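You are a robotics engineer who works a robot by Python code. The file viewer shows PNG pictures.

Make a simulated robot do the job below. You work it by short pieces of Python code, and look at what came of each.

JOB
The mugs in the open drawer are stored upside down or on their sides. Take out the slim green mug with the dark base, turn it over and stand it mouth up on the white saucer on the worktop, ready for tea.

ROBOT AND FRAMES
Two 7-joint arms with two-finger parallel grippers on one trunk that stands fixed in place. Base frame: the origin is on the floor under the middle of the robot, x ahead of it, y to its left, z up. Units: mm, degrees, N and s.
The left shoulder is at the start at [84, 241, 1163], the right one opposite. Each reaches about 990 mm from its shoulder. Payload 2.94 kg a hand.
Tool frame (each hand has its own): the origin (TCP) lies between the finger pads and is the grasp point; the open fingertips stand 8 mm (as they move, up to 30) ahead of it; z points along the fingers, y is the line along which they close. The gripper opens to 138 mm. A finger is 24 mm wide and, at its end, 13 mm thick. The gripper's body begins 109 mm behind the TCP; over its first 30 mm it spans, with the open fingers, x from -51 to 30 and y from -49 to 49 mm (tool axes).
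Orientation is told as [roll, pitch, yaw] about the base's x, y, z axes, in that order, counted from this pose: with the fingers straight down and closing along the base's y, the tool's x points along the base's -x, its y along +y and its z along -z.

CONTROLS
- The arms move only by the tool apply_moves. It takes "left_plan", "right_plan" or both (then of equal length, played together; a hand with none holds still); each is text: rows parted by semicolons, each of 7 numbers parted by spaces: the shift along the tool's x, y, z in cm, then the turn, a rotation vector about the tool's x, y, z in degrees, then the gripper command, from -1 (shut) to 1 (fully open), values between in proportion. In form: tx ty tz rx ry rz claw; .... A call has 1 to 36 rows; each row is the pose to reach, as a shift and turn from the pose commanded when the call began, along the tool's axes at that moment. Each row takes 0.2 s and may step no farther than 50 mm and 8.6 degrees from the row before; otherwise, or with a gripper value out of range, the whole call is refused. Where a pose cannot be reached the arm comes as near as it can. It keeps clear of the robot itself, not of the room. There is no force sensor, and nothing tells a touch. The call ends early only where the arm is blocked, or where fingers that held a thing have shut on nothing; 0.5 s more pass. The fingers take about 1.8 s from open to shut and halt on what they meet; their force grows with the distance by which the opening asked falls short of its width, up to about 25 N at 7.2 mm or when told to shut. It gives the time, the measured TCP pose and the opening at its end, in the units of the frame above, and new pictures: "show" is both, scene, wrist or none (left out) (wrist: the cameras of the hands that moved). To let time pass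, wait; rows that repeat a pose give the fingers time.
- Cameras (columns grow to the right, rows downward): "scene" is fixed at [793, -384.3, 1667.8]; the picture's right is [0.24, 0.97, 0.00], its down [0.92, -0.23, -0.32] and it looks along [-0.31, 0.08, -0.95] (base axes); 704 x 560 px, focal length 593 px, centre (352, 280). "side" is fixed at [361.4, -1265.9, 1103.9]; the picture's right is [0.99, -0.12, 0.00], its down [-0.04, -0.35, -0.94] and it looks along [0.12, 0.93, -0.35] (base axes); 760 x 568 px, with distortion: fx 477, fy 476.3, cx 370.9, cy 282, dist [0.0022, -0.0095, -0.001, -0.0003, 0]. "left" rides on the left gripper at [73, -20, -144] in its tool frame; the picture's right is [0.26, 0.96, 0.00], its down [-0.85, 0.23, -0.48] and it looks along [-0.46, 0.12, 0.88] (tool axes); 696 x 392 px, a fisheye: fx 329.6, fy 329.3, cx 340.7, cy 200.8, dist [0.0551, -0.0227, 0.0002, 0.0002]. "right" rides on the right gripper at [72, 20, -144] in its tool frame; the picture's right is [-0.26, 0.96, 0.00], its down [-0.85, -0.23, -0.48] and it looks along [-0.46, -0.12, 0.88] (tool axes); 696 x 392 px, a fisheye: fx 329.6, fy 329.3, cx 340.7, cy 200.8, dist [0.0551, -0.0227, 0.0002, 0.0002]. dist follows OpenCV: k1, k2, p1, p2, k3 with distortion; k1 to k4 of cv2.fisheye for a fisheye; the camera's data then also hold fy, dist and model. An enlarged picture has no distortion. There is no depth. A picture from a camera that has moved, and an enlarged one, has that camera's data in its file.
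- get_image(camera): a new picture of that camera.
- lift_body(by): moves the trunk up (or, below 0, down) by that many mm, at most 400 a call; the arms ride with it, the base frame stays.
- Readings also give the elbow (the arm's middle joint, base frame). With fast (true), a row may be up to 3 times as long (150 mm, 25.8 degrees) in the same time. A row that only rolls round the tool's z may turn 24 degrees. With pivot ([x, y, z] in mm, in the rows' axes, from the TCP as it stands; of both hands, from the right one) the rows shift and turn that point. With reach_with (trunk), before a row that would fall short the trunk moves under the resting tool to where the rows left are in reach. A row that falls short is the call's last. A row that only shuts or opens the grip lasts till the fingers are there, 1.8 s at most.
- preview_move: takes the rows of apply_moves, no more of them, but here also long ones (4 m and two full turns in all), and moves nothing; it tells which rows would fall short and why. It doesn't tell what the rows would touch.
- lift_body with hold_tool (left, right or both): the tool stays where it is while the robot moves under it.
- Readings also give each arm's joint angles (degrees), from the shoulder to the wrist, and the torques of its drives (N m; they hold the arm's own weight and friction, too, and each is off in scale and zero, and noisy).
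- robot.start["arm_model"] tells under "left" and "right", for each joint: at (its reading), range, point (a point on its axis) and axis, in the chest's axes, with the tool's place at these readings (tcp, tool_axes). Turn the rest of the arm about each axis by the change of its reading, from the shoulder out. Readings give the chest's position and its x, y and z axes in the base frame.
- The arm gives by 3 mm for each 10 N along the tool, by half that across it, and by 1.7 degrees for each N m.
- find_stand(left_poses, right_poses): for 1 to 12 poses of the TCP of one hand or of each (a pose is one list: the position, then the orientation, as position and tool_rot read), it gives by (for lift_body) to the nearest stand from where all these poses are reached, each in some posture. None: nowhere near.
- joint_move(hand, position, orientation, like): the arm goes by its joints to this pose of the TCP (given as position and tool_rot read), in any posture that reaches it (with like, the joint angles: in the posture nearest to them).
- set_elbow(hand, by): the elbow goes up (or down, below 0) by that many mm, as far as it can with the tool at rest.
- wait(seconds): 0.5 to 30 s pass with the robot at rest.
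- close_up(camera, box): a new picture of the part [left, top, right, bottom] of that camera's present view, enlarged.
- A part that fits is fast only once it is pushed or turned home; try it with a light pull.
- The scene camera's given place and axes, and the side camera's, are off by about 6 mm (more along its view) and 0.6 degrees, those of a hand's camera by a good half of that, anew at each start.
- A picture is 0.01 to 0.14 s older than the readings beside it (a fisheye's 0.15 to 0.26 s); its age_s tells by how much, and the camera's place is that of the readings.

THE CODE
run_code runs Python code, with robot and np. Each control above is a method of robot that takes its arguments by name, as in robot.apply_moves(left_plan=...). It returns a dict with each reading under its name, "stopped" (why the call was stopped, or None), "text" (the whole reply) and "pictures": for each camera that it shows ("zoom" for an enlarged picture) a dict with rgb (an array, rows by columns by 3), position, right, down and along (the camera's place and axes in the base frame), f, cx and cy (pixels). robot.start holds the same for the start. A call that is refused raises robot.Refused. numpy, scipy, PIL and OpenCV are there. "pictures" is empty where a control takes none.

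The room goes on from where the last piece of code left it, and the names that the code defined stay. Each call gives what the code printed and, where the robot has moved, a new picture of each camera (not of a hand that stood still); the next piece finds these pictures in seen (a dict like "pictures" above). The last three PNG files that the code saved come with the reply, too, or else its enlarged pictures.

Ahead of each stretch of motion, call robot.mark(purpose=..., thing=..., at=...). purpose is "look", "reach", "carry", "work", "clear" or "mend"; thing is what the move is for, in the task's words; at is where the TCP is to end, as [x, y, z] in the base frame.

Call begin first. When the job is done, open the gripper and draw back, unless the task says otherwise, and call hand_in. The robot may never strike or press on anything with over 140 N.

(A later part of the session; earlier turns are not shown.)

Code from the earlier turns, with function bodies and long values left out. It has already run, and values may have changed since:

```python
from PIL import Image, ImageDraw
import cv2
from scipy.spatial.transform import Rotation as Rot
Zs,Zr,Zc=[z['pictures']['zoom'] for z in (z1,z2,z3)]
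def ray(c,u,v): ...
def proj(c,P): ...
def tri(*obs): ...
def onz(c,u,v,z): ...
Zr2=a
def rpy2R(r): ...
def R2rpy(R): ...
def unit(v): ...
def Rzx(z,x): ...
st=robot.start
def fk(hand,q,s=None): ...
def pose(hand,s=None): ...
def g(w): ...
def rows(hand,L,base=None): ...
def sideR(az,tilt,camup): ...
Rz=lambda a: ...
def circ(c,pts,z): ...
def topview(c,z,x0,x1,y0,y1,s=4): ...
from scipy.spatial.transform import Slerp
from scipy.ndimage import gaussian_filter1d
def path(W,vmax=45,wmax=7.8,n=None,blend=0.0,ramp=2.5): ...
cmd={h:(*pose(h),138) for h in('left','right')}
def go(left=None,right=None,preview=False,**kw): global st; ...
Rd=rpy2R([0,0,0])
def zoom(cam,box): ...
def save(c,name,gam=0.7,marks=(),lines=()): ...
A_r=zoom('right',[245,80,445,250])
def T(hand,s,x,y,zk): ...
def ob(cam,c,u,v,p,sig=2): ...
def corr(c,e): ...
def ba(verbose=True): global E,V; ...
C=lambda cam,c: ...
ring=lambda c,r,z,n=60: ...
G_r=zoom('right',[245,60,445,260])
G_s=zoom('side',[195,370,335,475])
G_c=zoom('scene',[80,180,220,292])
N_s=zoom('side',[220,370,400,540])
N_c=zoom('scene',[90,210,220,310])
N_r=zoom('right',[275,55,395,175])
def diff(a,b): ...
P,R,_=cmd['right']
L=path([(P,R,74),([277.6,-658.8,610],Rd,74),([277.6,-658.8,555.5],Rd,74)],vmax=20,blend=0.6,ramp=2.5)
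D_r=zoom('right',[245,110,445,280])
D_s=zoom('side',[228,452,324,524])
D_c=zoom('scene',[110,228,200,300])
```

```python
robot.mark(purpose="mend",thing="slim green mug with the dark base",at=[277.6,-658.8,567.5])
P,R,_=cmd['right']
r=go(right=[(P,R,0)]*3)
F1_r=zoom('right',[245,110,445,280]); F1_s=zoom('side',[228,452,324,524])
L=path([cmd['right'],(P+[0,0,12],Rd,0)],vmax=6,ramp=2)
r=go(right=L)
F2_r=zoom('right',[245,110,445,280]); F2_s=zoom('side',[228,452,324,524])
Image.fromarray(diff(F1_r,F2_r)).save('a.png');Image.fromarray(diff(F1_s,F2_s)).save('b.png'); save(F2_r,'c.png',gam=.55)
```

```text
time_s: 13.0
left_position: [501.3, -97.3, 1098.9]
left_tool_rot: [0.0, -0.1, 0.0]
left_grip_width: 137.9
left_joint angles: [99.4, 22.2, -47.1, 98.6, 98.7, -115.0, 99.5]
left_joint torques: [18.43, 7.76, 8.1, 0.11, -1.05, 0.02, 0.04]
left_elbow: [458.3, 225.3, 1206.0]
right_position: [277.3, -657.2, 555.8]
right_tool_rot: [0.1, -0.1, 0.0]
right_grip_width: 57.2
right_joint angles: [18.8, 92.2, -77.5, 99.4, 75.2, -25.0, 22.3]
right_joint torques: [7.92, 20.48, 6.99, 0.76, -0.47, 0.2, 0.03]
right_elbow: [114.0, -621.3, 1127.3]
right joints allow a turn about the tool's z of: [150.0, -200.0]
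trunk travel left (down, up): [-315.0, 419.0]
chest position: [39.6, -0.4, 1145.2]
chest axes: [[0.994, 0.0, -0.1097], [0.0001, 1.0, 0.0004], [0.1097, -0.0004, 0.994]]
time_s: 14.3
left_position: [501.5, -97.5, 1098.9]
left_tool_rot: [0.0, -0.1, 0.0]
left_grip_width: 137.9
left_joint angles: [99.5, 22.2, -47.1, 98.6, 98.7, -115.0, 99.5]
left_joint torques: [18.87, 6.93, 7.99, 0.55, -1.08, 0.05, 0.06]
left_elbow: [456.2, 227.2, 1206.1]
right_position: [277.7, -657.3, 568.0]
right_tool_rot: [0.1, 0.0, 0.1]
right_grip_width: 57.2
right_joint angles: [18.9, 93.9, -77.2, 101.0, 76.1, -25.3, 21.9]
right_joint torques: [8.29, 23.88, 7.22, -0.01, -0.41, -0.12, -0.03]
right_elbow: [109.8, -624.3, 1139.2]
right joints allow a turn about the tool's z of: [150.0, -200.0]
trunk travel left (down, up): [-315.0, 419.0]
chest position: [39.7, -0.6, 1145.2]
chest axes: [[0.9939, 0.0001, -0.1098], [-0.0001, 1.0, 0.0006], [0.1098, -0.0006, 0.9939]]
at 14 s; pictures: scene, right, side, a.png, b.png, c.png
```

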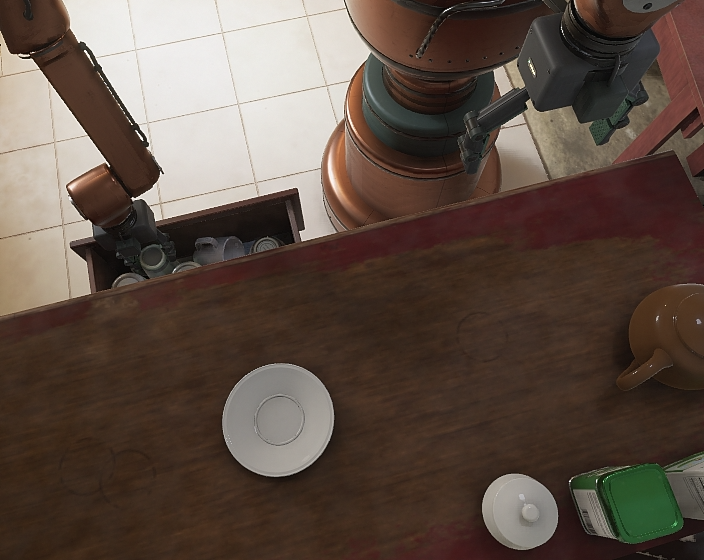

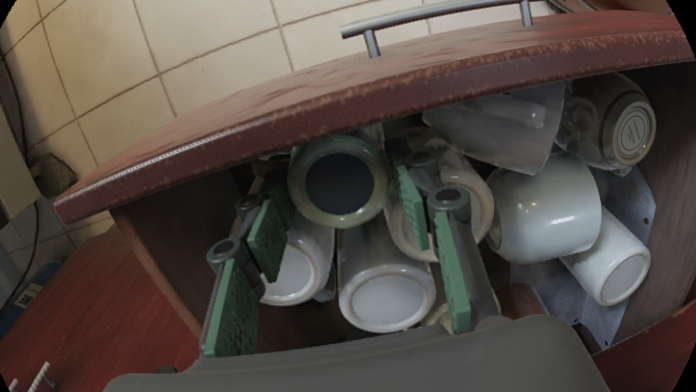

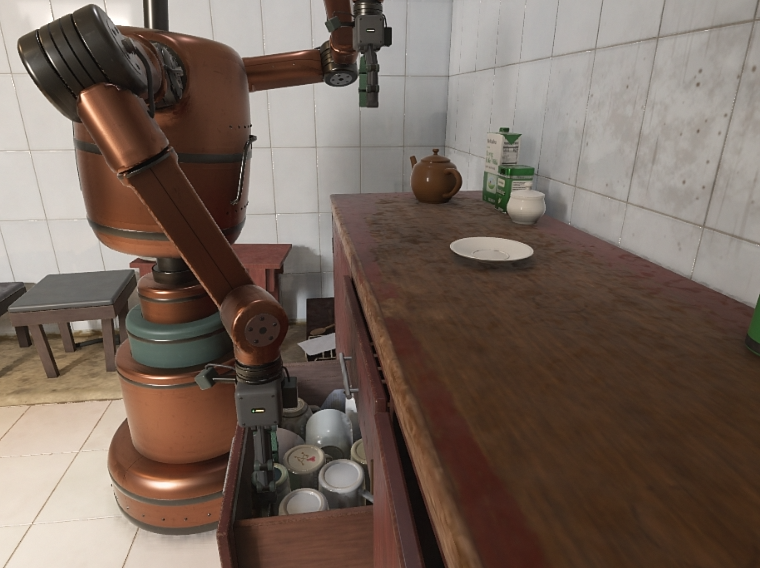

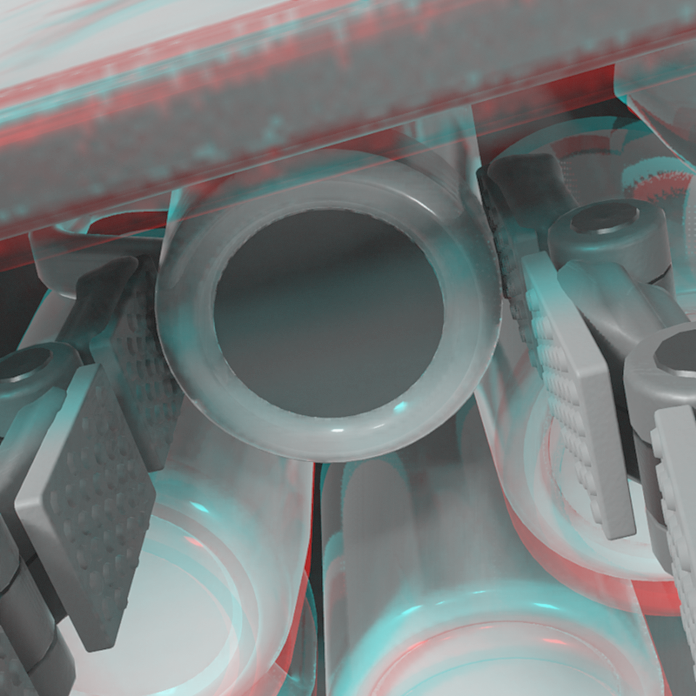

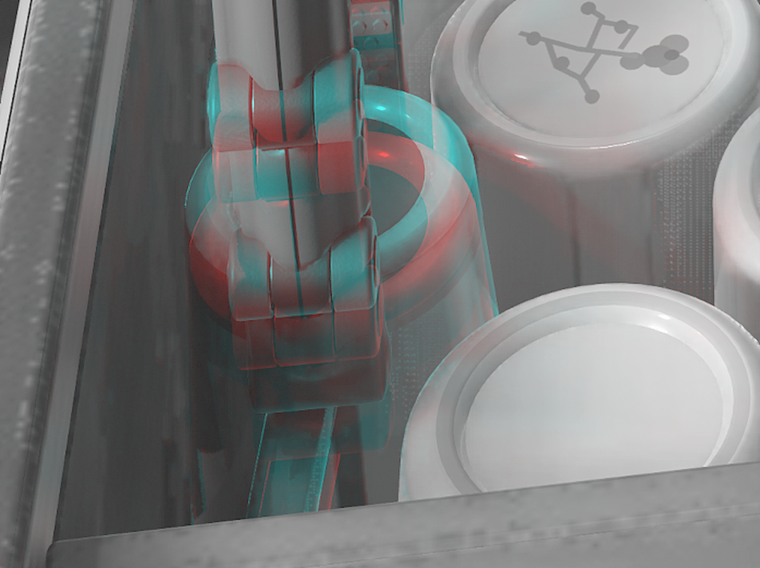

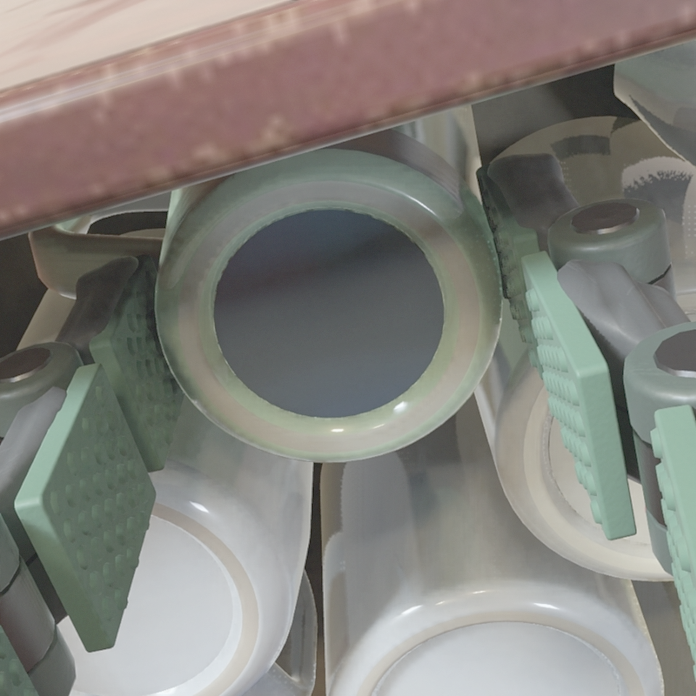

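```python
for z in (595,603,610):
    print(z,'panel inner edge',onz(C('right',F2_r),300,152,z),onz(C('right',A_r),300,148,z),onz(C('scene',Zc),350,101,z),onz(C('right',Zr2),300,88,z))
for z in (580,585,590):
    print(z,'ledge',onz(C('scene',Zc),350,134,z),onz(C('right',Zr2),300,98,z),onz(C('side',Z_side240),70,300,z))
print('mouth',circ(C('right',Zr2),[(385,143),(450,185),(479,265),(465,315),(380,372)],440),circ(C('right',Zr2),[(385,143),(450,185),(479,265),(465,315),(380,372)],447))
print('floor',tri((C('right',Zr),97,313),(C('scene',Zc),152,356)))
print('side wall',tri((C('side',Zs),130,503),(C('right',Zr),10,318),(C('scene',Zc),6,216)))
```

```text
595 panel inner edge [ 240.  -649.3  595. ] [ 239.6 -658.   595. ] [ 232.3 -636.3  595. ] [ 236.9 -626.1  595. ]
603 panel inner edge [ 237.8 -648.4  603. ] [ 238.2 -657.3  603. ] [ 236.5 -634.4  603. ] [ 237.5 -624.1  603. ]
610 panel inner edge [ 235.8 -647.7  610. ] [ 236.9 -656.8  610. ] [ 240.1 -632.7  610. ] [ 238.1 -622.3  610. ]
580 ledge [ 237.6 -641.8  580. ] [ 237.8 -630.8  580. ] [ 240.4 -710.5  580. ]
585 ledge [ 240.2 -640.6  585. ] [ 238.2 -629.5  585. ] [ 241.6 -715.8  585. ]
590 ledge [ 242.7 -639.4  590. ] [ 238.6 -628.3  590. ] [ 242.7 -721.1  590. ]
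mouth (array([ 276.4, -662. ,   35.4]), np.float64(0.9496111628451303)) (array([ 276.5, -660.3,   35.1]), np.float64(0.9412517117783352))
floor (array([ 246.7, -764. ,  446. ]), array([1.2, 1.2]))
side wall (array([ 242.2, -765.1,  584.7]), array([0.3, 0.7, 0.8]))
at 14 s; pictures: none, as the robot has not moved
```

```python
robot.mark(purpose="carry",thing="slim green mug with the dark base",at=[278.8,-659,645])
L=path([cmd['right'],([278.8,-659.2,645],Rd,0)],vmax=12,ramp=3)
r=go(right=L)
F3_r=zoom('right',[245,110,445,280]); F3_s=zoom('side',[195,410,345,524])
Image.fromarray(diff(F2_r,F3_r)).save('a.png'); save(F3_s,'c.png',gam=.55)
```

```text
time_s: 17.3
left_position: [501.4, -97.5, 1098.9]
left_tool_rot: [0.0, -0.1, 0.0]
left_grip_width: 137.9
left_joint angles: [99.4, 22.2, -47.1, 98.6, 98.7, -115.0, 99.5]
left_joint torques: [18.73, 7.53, 7.98, -0.12, -1.06, -0.06, 0.04]
left_elbow: [456.5, 226.2, 1204.0]
right_position: [278.5, -657.1, 644.7]
right_tool_rot: [0.1, 0.0, 0.2]
right_grip_width: 57.2
right_joint angles: [20.1, 104.7, -74.9, 110.5, 82.6, -27.6, 18.7]
right_joint torques: [6.63, 23.74, 6.96, 0.22, -0.62, 0.05, 0.05]
right_elbow: [100.7, -618.3, 1208.9]
right joints allow a turn about the tool's z of: [150.0, -190.0]
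trunk travel left (down, up): [-315.0, 419.0]
chest position: [39.7, -0.6, 1145.2]
chest axes: [[0.994, 0.0001, -0.1098], [0.0, 1.0, 0.0006], [0.1098, -0.0006, 0.994]]
at 17 s; pictures: scene, right, side, a.png, c.png
```

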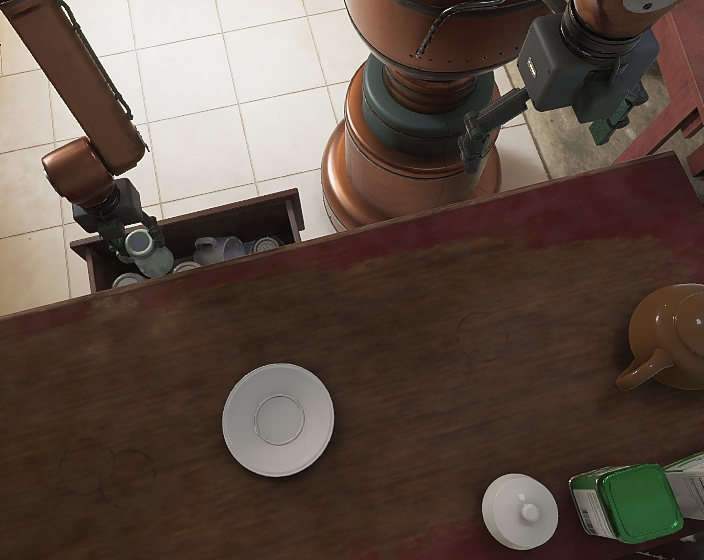

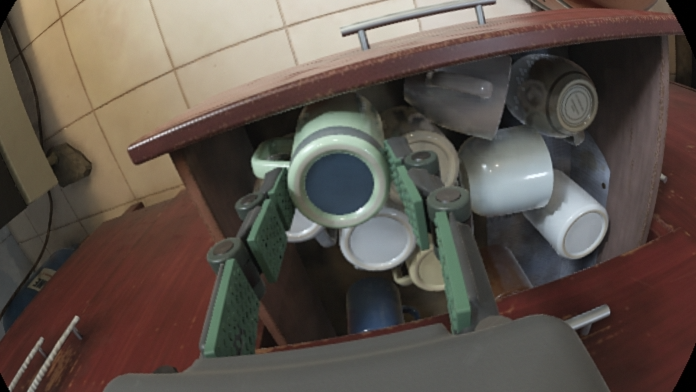

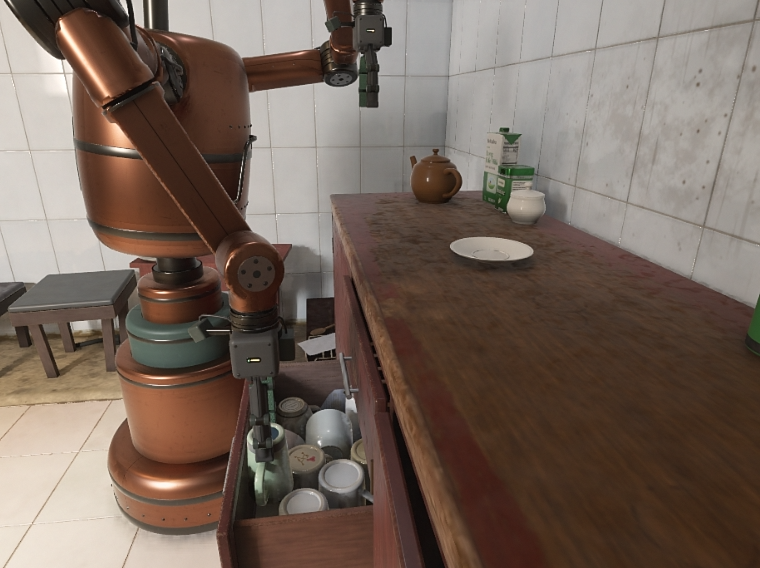

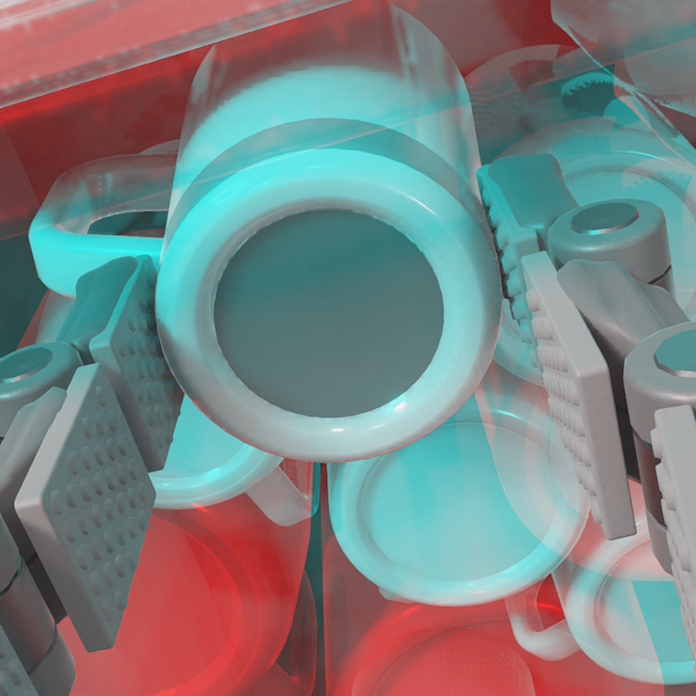

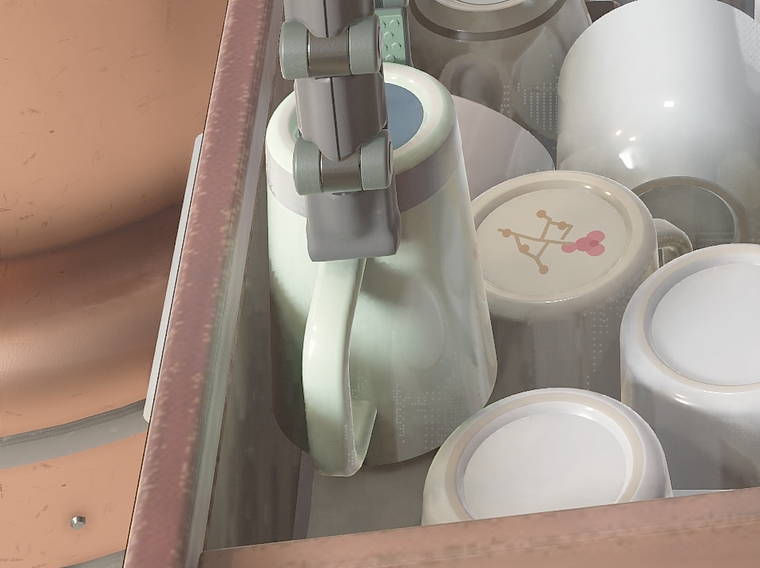

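```python
st4=st
F3_c=zoom('scene',[100,215,200,295]); F3_r2=zoom('right',[245,70,445,240])
def mugring(B,u,r,h,n=48):
    u=unit(u); a=unit(np.cross(u,[1,0.3,0.1])); b=np.cross(u,a)
    return [B+u*h+r*(a*np.cos(t)+b*np.sin(t)) for t in np.linspace(0,2*np.pi,n,endpoint=False)]
P,R=pose('right')
B=tri((C('right',F3_r),329,313),(C('scene',F3_c),272,183))
print(B, R.T@(B[0]-P))
B=P+R@[0,-0.3,6.5]
for cam,c,n in(('scene',F3_c,'a.png'),('right',F3_r2,'b.png'),('side',F3_s,'c.png')):
    save(C(cam,c),n,gam=.8,lines=[mugring(B,R[:,2],18.35,2.5),mugring(B,R[:,2],27.7,5),mugring(B,R[:,2],35,101)])
```

```text
(array([ 276.4, -657.8,  638.7]), array([1.1, 1.1])) [ 2.1 -0.8  6. ]
at 17 s; pictures: a.png, b.png, c.png
```

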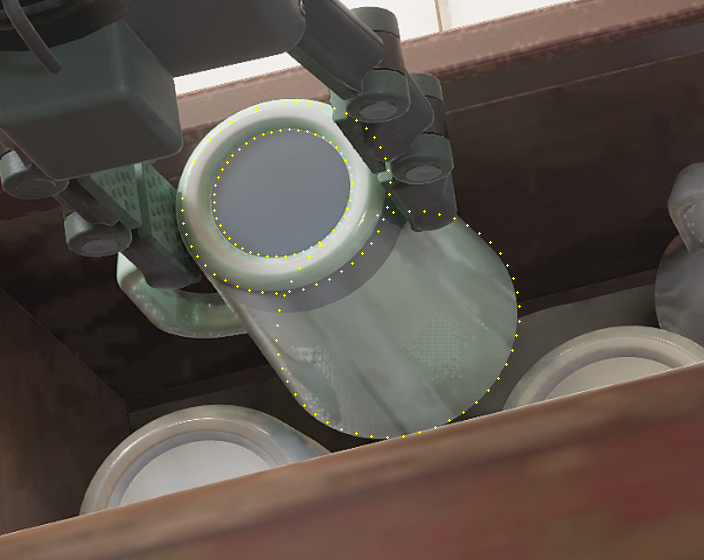

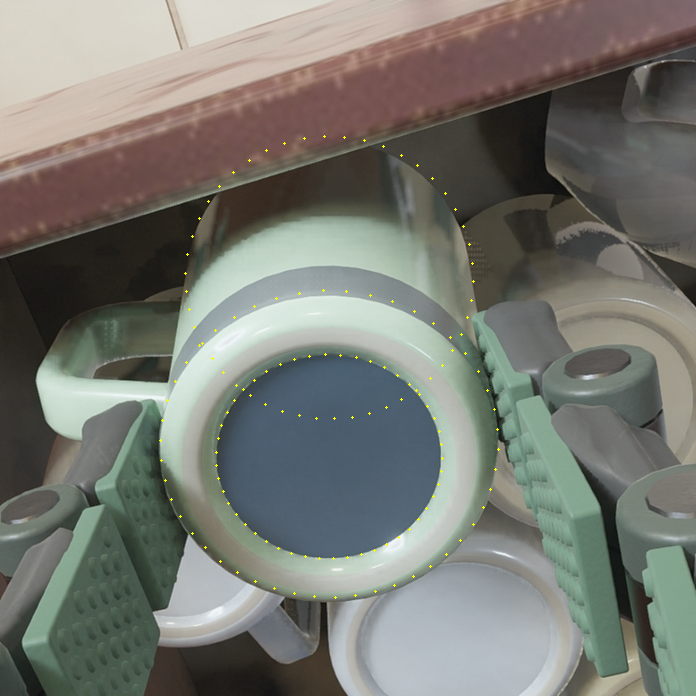

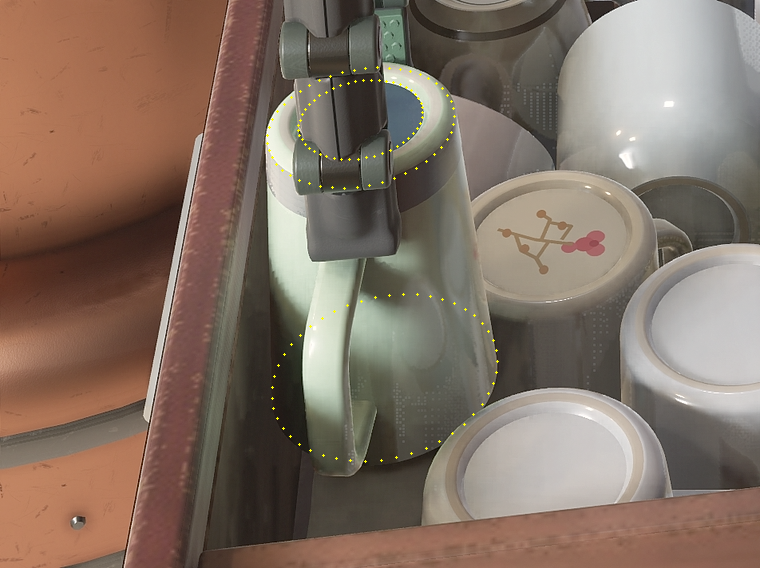

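```python
def handover(Gp,th,yaw,phi,tilt,cam_base,hg=56,zg=10):
    Rr=Rz(yaw)@rpy2R([th,0,0]); u=Rr[:,2]
    Pr=np.array(Gp)-u*(hg+5.5)
    hh=Rot.from_rotvec(u*np.radians(phi)).apply(-Rr[:,1])
    t=np.radians(tilt); zl=np.cos(t)*hh-np.sin(t)*u
    Rl=Rzx(zl,-u if cam_base else u)
    return Pr,Rr,np.array(Gp)-zg*zl,Rl
ang=lambda A,B:np.degrees(Rot.from_matrix(A.T@B).magnitude())
Gp=[540,-400,965]; SC=np.array([685,-454,836.])
for th,yaw,phi in((55,0,0),(60,-15,0),(60,-15,-15),(60,-15,15)):
 for cb in (True,False):
  tilt=28
  Pr,Rr,Pl,Rl=handover(Gp,th,yaw,phi,tilt,cb)
  Rf=sideR(-55,tilt,not cb); Pf=SC+[0,0,56]-10*Rf[:,2]
  Lr=[([285,-659,800],Rd,0),([330,-580,1000],Rz(yaw/2)@rpy2R([th/2,0,0]),0),(Pr,Rr,0),(Pr,Rr,0),(Pr-80*Rr[:,2],Rr,90)]+[(Pr-150*Rr[:,2]+[-80,0,0],Rr,90)]*3
  for sg in(1,-1):
    Ll=[cmd['left'],cmd['left'],(Pl-100*Rl[:,2],Rl,100),(Pl,Rl,100),(Pl,Rl,63),((Pl+Pf)/2+[0,0,50],Rz(17)@Rl@Rz(90*sg),63),(Pf+[0,0,50],Rf,63),(Pf,Rf,63)]
    print(th,yaw,phi,cb,sg,'zl',np.round(Rl[:,2]*100),'turns %.0f %.0f'%(ang(cmd['left'][1],Rl),ang(Rl,Rf)),end=' ')
    go(left=Ll,right=Lr,preview=True)
```

```text
55 0 0 True 1 zl [  0. -89. -45.] turns 106 164 PREVIEW every row is in reach
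55 0 0 True -1 zl [  0. -89. -45.] turns 106 164 PREVIEW every row is in reach
55 0 0 False 1 zl [  0. -89. -45.] turns 106 164 PREVIEW left hand would fall short: row 7, 8 (row 7: joint 2, 7 at its end (1 is at the shoulder); short by 4.0 mm and 15.0 degrees; another posture of the arm reaches the last pose; with reach_with the robot looks for a place from which the rows are in reach)
55 0 0 False -1 zl [  0. -89. -45.] turns 106 164 PREVIEW left hand would fall short: row 7, 8 (row 7: joint 2, 7 at its end (1 is at the shoulder); short by 13.0 mm and 15.0 degrees; another posture of the arm reaches the last pose; with reach_with the robot looks for a place from which the rows are in reach)
60 -15 0 True 1 zl [-22. -82. -53.] turns 92 156 PREVIEW right hand would fall short: row 3, 4, 5, 6 (row 3: joint 5 at its end (1 is at the shoulder); short by 40.0 mm and 6.0 degrees; another posture of the arm reaches the last pose; with reach_with the robot looks for a place from which the rows are in reach)
60 -15 0 True -1 zl [-22. -82. -53.] turns 92 156 PREVIEW left hand would fall short: row 6 (row 6: the arm is stretched; short by 58.0 mm and 196.0 degrees; another posture of the arm reaches the last pose; with reach_with the robot looks for a place from which the rows are in reach)
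right hand would fall short: row 3, 4, 5, 6 (row 3: joint 5 at its end (1 is at the shoulder); short by 40.0 mm and 6.0 degrees; another posture of the arm reaches the last pose; with reach_with the robot looks for a place from which the rows are in reach)
60 -15 0 False 1 zl [-22. -82. -53.] turns 116 156 PREVIEW left hand would fall short: row 7, 8 (row 7: joint 2, 7 at its end (1 is at the shoulder); short by 4.0 mm and 15.0 degrees; another posture of the arm reaches the last pose; with reach_with the robot looks for a place from which the rows are in reach)
right hand would fall short: row 3, 4 (row 3: joint 5 at its end (1 is at the shoulder); short by 40.0 mm and 5.0 degrees; another posture of the arm reaches the last pose; with reach_with the robot looks for a place from which the rows are in reach)
60 -15 0 False -1 zl [-22. -82. -53.] turns 116 156 PREVIEW left hand would fall short: row 7, 8 (row 7: joint 5, 7 at its end (1 is at the shoulder); short by 5.0 mm and 8.0 degrees; another posture of the arm reaches the last pose; with reach_with the robot looks for a place from which the rows are in reach)
right hand would fall short: row 3, 4 (row 3: joint 5 at its end (1 is at the shoulder); short by 40.0 mm and 5.0 degrees; another posture of the arm reaches the last pose; with reach_with the robot looks for a place from which the rows are in reach)
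60 -15 -15 True 1 zl [  1. -86. -50.] turns 93 149 PREVIEW right hand would fall short: row 3, 4, 5, 6 (row 3: joint 5 at its end (1 is at the shoulder); short by 40.0 mm and 6.0 degrees; another posture of the arm reaches the last pose; with reach_with the robot looks for a place from which the rows are in reach)
60 -15 -15 True -1 zl [  1. -86. -50.] turns 93 149 PREVIEW right hand would fall short: row 3, 4, 5, 6 (row 3: joint 5 at its end (1 is at the shoulder); short by 40.0 mm and 6.0 degrees; another posture of the arm reaches the last pose; with reach_with the robot looks for a place from which the rows are in reach)
60 -15 -15 False 1 zl [  1. -86. -50.] turns 116 149 PREVIEW left hand would fall short: row 7, 8 (row 7: joint 2 at its end (1 is at the shoulder); short by 44.0 mm and 152.0 degrees; another posture of the arm reaches the last pose; with reach_with the robot looks for a place from which the rows are in reach)
right hand would fall short: row 3, 4 (row 3: joint 5 at its end (1 is at the shoulder); short by 40.0 mm and 5.0 degrees; another posture of the arm reaches the last pose; with reach_with the robot looks for a place from which the rows are in reach)
60 -15 -15 False -1 zl [  1. -86. -50.] turns 116 149 PREVIEW left hand would fall short: row 7, 8 (row 7: joint 2, 7 at its end (1 is at the shoulder); short by 10.0 mm and 16.0 degrees; another posture of the arm reaches the last pose; with reach_with the robot looks for a place from which the rows are in reach)
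right hand would fall short: row 3, 4 (row 3: joint 5 at its end (1 is at the shoulder); short by 40.0 mm and 5.0 degrees; another posture of the arm reaches the last pose; with reach_with the robot looks for a place from which the rows are in reach)
60 -15 15 True 1 zl [-44. -75. -50.] turns 93 163 PREVIEW right hand would fall short: row 3, 4, 5, 6 (row 3: joint 5 at its end (1 is at the shoulder); short by 40.0 mm and 6.0 degrees; another posture of the arm reaches the last pose; with reach_with the robot looks for a place from which the rows are in reach)
60 -15 15 True -1 zl [-44. -75. -50.] turns 93 163 PREVIEW left hand would fall short: row 6 (row 6: the arm is stretched; short by 73.0 mm and 258.0 degrees; another posture of the arm reaches the last pose; with reach_with the robot looks for a place from which the rows are in reach)
right hand would fall short: row 3, 4, 5, 6 (row 3: joint 5 at its end (1 is at the shoulder); short by 40.0 mm and 6.0 degrees; another posture of the arm reaches the last pose; with reach_with the robot looks for a place from which the rows are in reach)
60 -15 15 False 1 zl [-44. -75. -50.] turns 116 163 PREVIEW left hand would fall short: row 7, 8 (row 7: joint 5, 7 at its end (1 is at the shoulder); short by 2.0 mm and 9.0 degrees; another posture of the arm reaches the last pose; with reach_with the robot looks for a place from which the rows are in reach)
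right hand would fall short: row 3, 4 (row 3: joint 5 at its end (1 is at the shoulder); short by 40.0 mm and 5.0 degrees; another posture of the arm reaches the last pose; with reach_with the robot looks for a place from which the rows are in reach)
60 -15 15 False -1 zl [-44. -75. -50.] turns 116 163 PREVIEW left hand would fall short: row 7, 8 (row 7: joint 5, 7 at its end (1 is at the shoulder); short by 4.0 mm and 7.0 degrees; another posture of the arm reaches the last pose; with reach_with the robot looks for a place from which the rows are in reach)
right hand would fall short: row 3, 4 (row 3: joint 5 at its end (1 is at the shoulder); short by 40.0 mm and 5.0 degrees; another posture of the arm reaches the last pose; with reach_with the robot looks for a place from which the rows are in reach)
at 17 s; pictures: scene, side
```

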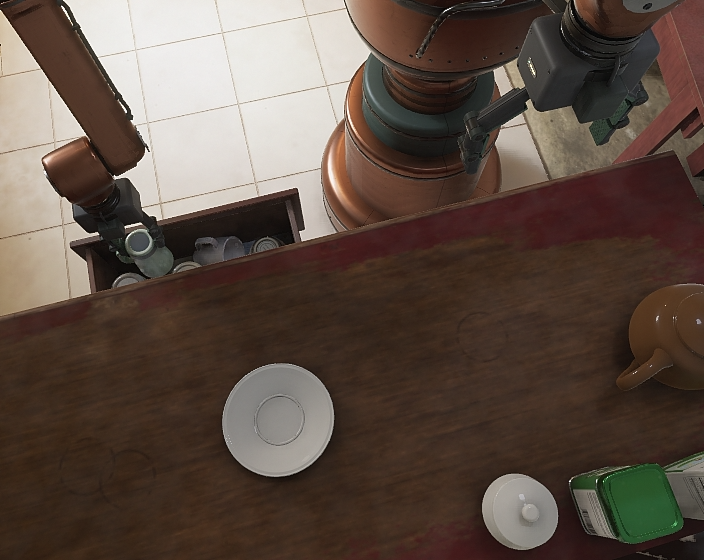

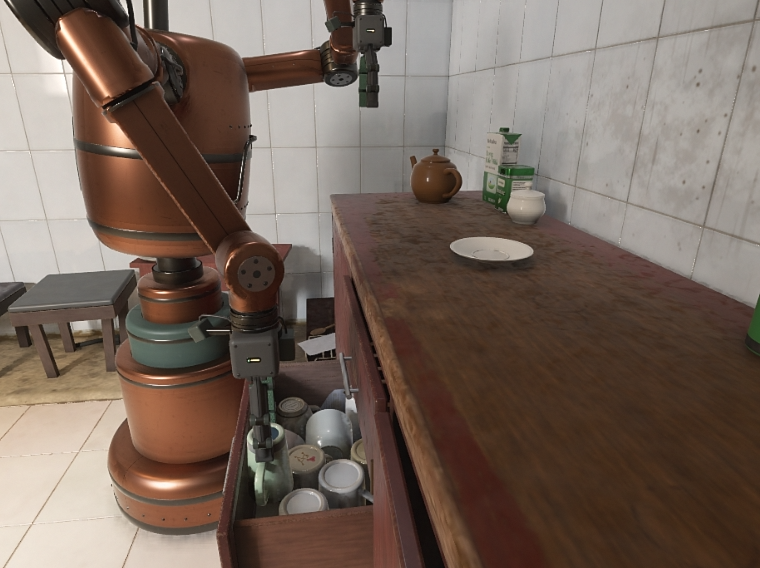

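```python
def path(W,vmax=45,wmax=7.8,n=None,blend=0.0,ramp=2.5):
    Ps=np.array([w[0] for w in W],float); Rs=Rot.from_matrix([w[1] for w in W]); ws=np.array([w[2] for w in W],float)
    vm=np.broadcast_to(vmax,len(W)-1)
    d=[max(np.linalg.norm(Ps[i+1]-Ps[i])/vm[i],np.degrees((Rs[i].inv()*Rs[i+1]).magnitude())/wmax,1e-3) for i in range(len(W)-1)]
    s=np.r_[0,np.cumsum(d)]; N=1000; ss=np.linspace(0,s[-1],N)
    P=np.stack([np.interp(ss,s,Ps[:,k]) for k in range(3)],1); Q=Slerp(s,Rs)(np.clip(ss,0,s[-1])).as_quat()
    for i in range(1,N):
        if Q[i]@Q[i-1]<0: Q[i]*=-1
    X=np.c_[P,Q]
    if blend>0:
        Xe=np.r_[2*X[0]-X[:0:-1],X,2*X[-1]-X[-2::-1]]
        X=gaussian_filter1d(Xe,blend/s[-1]*N,axis=0)[N-1:2*N-1]
    n=n or int(np.ceil(s[-1]+ramp))
    t=np.linspace(0,n,2001); v=np.minimum(1,np.minimum(t,n-t)/ramp); u=np.cumsum(v); u=(u-u[0])/(u[-1]-u[0])
    out=[]
    for k in range(1,n+1):
        a=np.interp(k,t,u)*s[-1]; x=np.array([np.interp(a,ss,X[:,j]) for j in range(7)])
        out.append((x[:3],Rot.from_quat(x[3:]).as_matrix(),np.interp(a,s,ws)))
    return out
Gp=[530,-400,950]; TH=45; TILT=28
Pr,Rr,Pl,Rl=handover(Gp,TH,0,0,TILT,True)
Lr=path([cmd['right'],([284,-658,730],Rd,0),([330,-590,975],rpy2R([14,0,0]),0),(Pr,Rr,0)],vmax=[14,27,27],blend=1.5,ramp=3)
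Ll=path([(cmd['left'][0],cmd['left'][1],138),(Pl-95*Rl[:,2],Rl,100)],wmax=6.5,ramp=3)
Ll=[cmd['left']]*(len(Lr)-len(Ll))+Ll
print(len(Lr),Pr,Pl)
for P,R,_ in Lr[10:]:
    M=np.array(mugring(P+R@[0,0,5.5],R[:,2],35,102)+[P+R@[8,-58,93]]); print(P,'xmax %.0f zmin %.0f'%(M[:,0].max(),M[:,2].min()))
go(left=Ll,right=Lr,preview=True)
Rf=sideR(-55,TILT,False); Pf=SC+[0,0,56]-10*Rf[:,2]
for sg in(1,-1):
    go(left=Ll[::3]+[Ll[-1],(Pl,Rl,100),(Pl,Rl,63),((Pl+Pf)/2+[0,0,50],Rz(17)@Rl@Rz(90*sg),63),(Pf+[0,0,50],Rf,63),(Pf,Rf,63)],
       right=Lr[::3]+[Lr[-1]]*2+[(Pr-80*Rr[:,2],Rr,90)]+[(Pr-150*Rr[:,2]+[-80,0,0],Rr,90)]*3,preview=True)
```

```text
28 [ 530.  -443.5  993.5] [ 530.  -390.4  952.9]
[ 300.2 -634.   816.4] xmax 335 zmin 706
[ 305.  -627.   841.8] xmax 340 zmin 731
[ 309.8 -619.9  867.2] xmax 345 zmin 756
[ 314.7 -612.8  892.5] xmax 350 zmin 781
[ 320.1 -605.4  917. ] xmax 355 zmin 805
[ 327.1 -597.2  939.5] xmax 362 zmin 827
[ 337.2 -587.3  957.5] xmax 372 zmin 845
[ 351.5 -575.3  969.6] xmax 386 zmin 857
[ 369.7 -561.3  976.4] xmax 405 zmin 863
[ 390.1 -546.1  980.1] xmax 425 zmin 867
[ 411.4 -530.4  982.4] xmax 446 zmin 871
[ 433.  -514.6  984.5] xmax 468 zmin 874
[ 454.6 -498.8  986.5] xmax 490 zmin 877
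[ 476.2 -482.9  988.5] xmax 511 zmin 879
[ 497.8 -467.1  990.5] xmax 533 zmin 882
[ 515.7 -454.   992.2] xmax 551 zmin 885
[ 526.5 -446.1  993.2] xmax 561 zmin 886
[ 530.  -443.5  993.5] xmax 565 zmin 887
PREVIEW every row is in reach
PREVIEW every row is in reach
PREVIEW every row is in reach
at 17 s; pictures: scene, side
```

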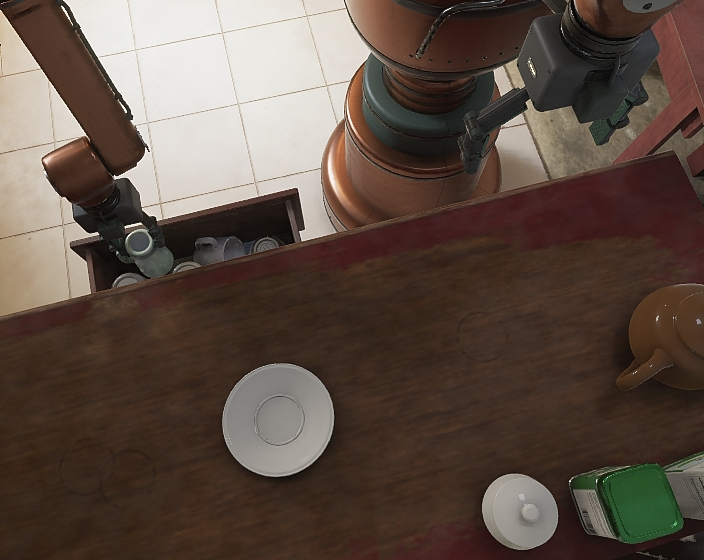

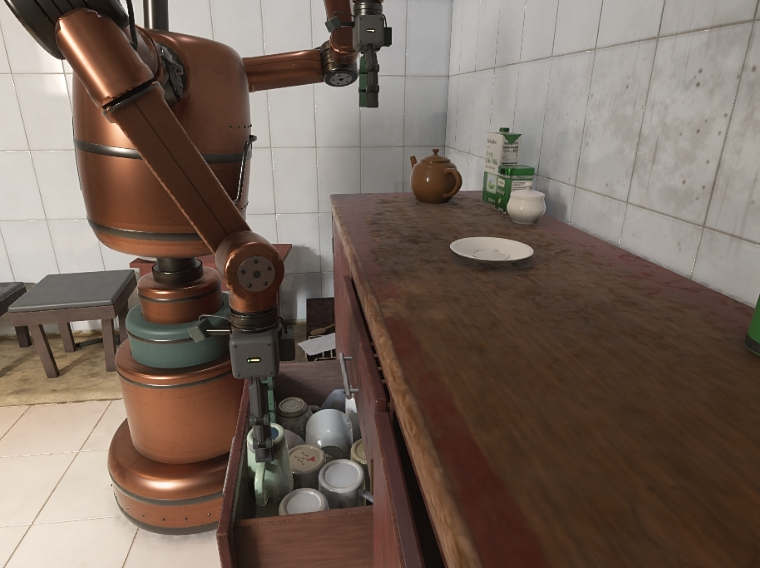

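```python
robot.mark(purpose="carry",thing="slim green mug with the dark base",at=[float(v) for v in Pr])
r=go(left=Ll,right=Lr); st5=st
K_r=zoom('right',[245,70,445,240]); K_l=zoom('left',[235,50,455,250]); K_c=zoom('scene',[215,225,395,370])
P,R=pose('right'); B=P+R@[0,-0.3,5.5]
for cam,c,n in(('scene',K_c,'a.png'),('right',K_r,'b.png'),('left',K_l,'c.png')):
    save(C(cam,c),n,gam=.8,lines=[mugring(B,R[:,2],18.35,3.5),mugring(B,R[:,2],27.7,5),mugring(B,R[:,2],34.7,102)])
```

```text
time_s: 23.6
left_position: [528.9, -298.8, 979.8]
left_tool_rot: [0.0, 72.9, 90.0]
left_grip_width: 99.7
left_joint angles: [62.0, 16.8, -52.7, 103.3, 69.8, -39.0, 169.9]
left_joint torques: [16.97, -0.8, 8.43, 6.96, -0.94, 1.04, -0.04]
left_elbow: [399.6, 266.4, 953.6]
right_position: [530.6, -441.5, 994.5]
right_tool_rot: [44.7, -0.4, 0.0]
right_grip_width: 57.2
right_joint angles: [54.0, 96.1, -44.4, 89.3, 143.7, -83.9, 7.5]
right_joint torques: [17.03, 17.99, 14.47, -0.35, 0.75, 0.25, -0.01]
right_elbow: [174.6, -605.0, 1210.8]
left joints allow a turn about the tool's z of: [360.0, -20.0]
right joints allow a turn about the tool's z of: [170.0, -200.0]
trunk travel left (down, up): [-315.0, 419.0]
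chest position: [39.9, -0.5, 1144.8]
chest axes: [[0.9939, 0.0001, -0.1102], [0.0, 1.0, 0.0005], [0.1102, -0.0005, 0.9939]]
at 24 s; pictures: scene, right, left, side, a.png, b.png, c.png
```

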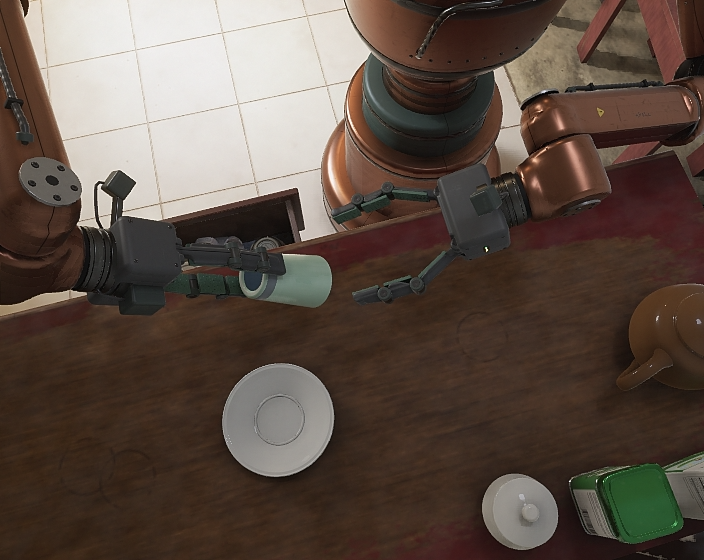

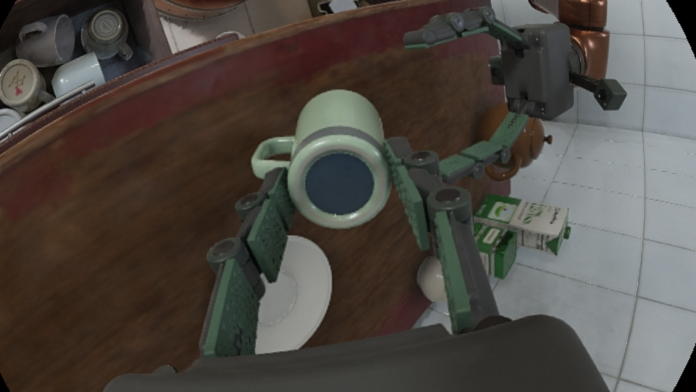

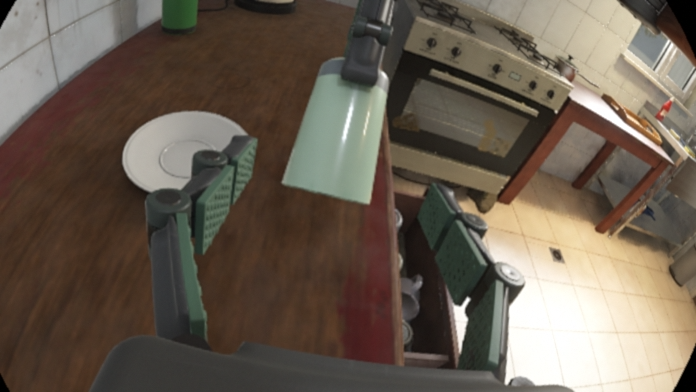

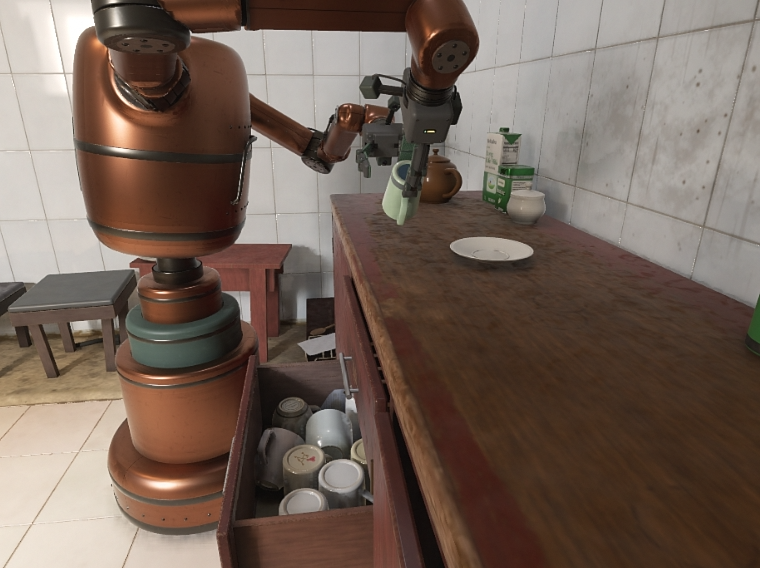

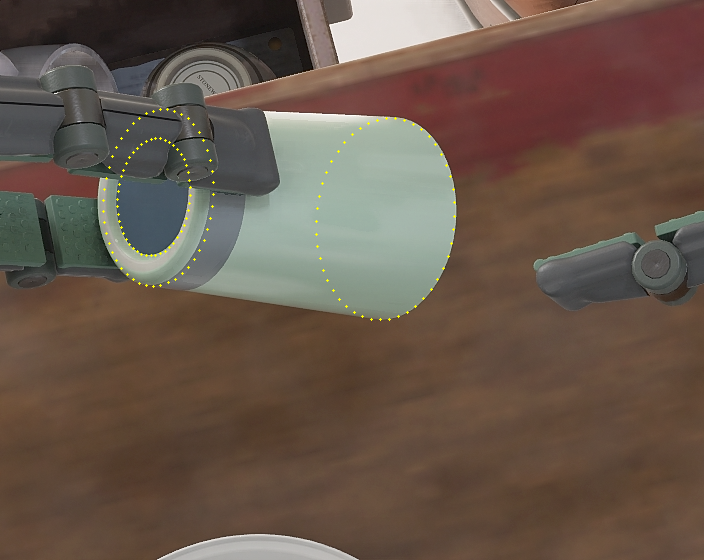

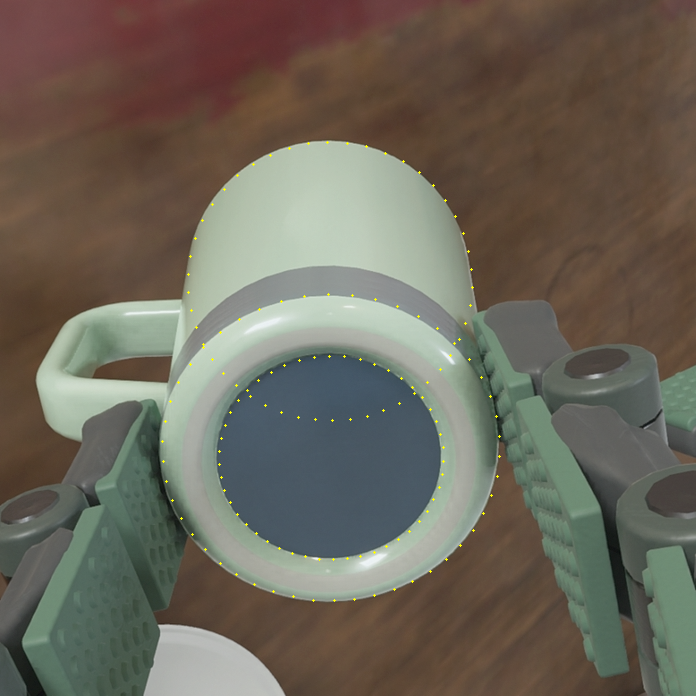

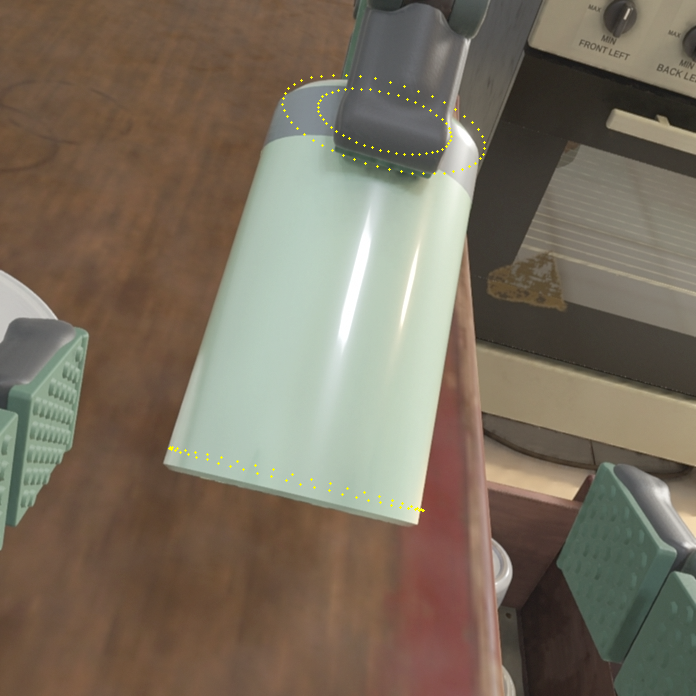

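```python
S5=dict(seen); K_l2=zoom('left',[110,85,270,215])
Pl2=np.array([532.2,-390.5,951.5])
robot.mark(purpose="reach",thing="slim green mug with the dark base",at=[float(v) for v in Pl2])
L=path([cmd['left'],(Pl2,Rl,86)],vmax=22,ramp=2)
r=go(left=L); st6=st
M_r=zoom('right',[235,40,475,240]); M_l=zoom('left',[225,60,465,290]); M_c=zoom('scene',[215,205,395,350])
P,R=pose('right'); B=P+R@[0,-0.3,5.5]
for cam,c,n in(('scene',M_c,'a.png'),('right',M_r,'b.png'),('left',M_l,'c.png')):
    save(C(cam,c),n,gam=.8,lines=[mugring(B,R[:,2],27.7,5),mugring(B,R[:,2],34.7,102)])
```

```text
time_s: 26.1
left_position: [531.2, -389.6, 950.3]
left_tool_rot: [0.7, 73.0, 90.6]
left_grip_width: 86.4
left_joint angles: [62.5, 1.8, -51.7, 87.5, 66.3, -39.3, 163.5]
left_joint torques: [17.17, -2.32, 7.22, 8.53, -0.89, 0.99, 0.04]
left_elbow: [382.5, 169.2, 939.6]
right_position: [530.4, -441.9, 994.2]
right_tool_rot: [44.7, -0.3, 0.0]
right_grip_width: 57.2
right_joint angles: [54.0, 96.1, -44.5, 89.3, 143.7, -83.8, 7.5]
right_joint torques: [17.36, 17.22, 14.22, -0.81, 0.72, 0.15, 0.05]
right_elbow: [174.6, -605.0, 1210.8]
left joints allow a turn about the tool's z of: [360.0, -20.0]
trunk travel left (down, up): [-315.0, 419.0]
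chest position: [39.8, -0.6, 1145.3]
chest axes: [[0.9939, 0.0, -0.1099], [0.0, 1.0, 0.0006], [0.1099, -0.0006, 0.9939]]
at 26 s; pictures: scene, left, side, a.png, b.png, c.png
```

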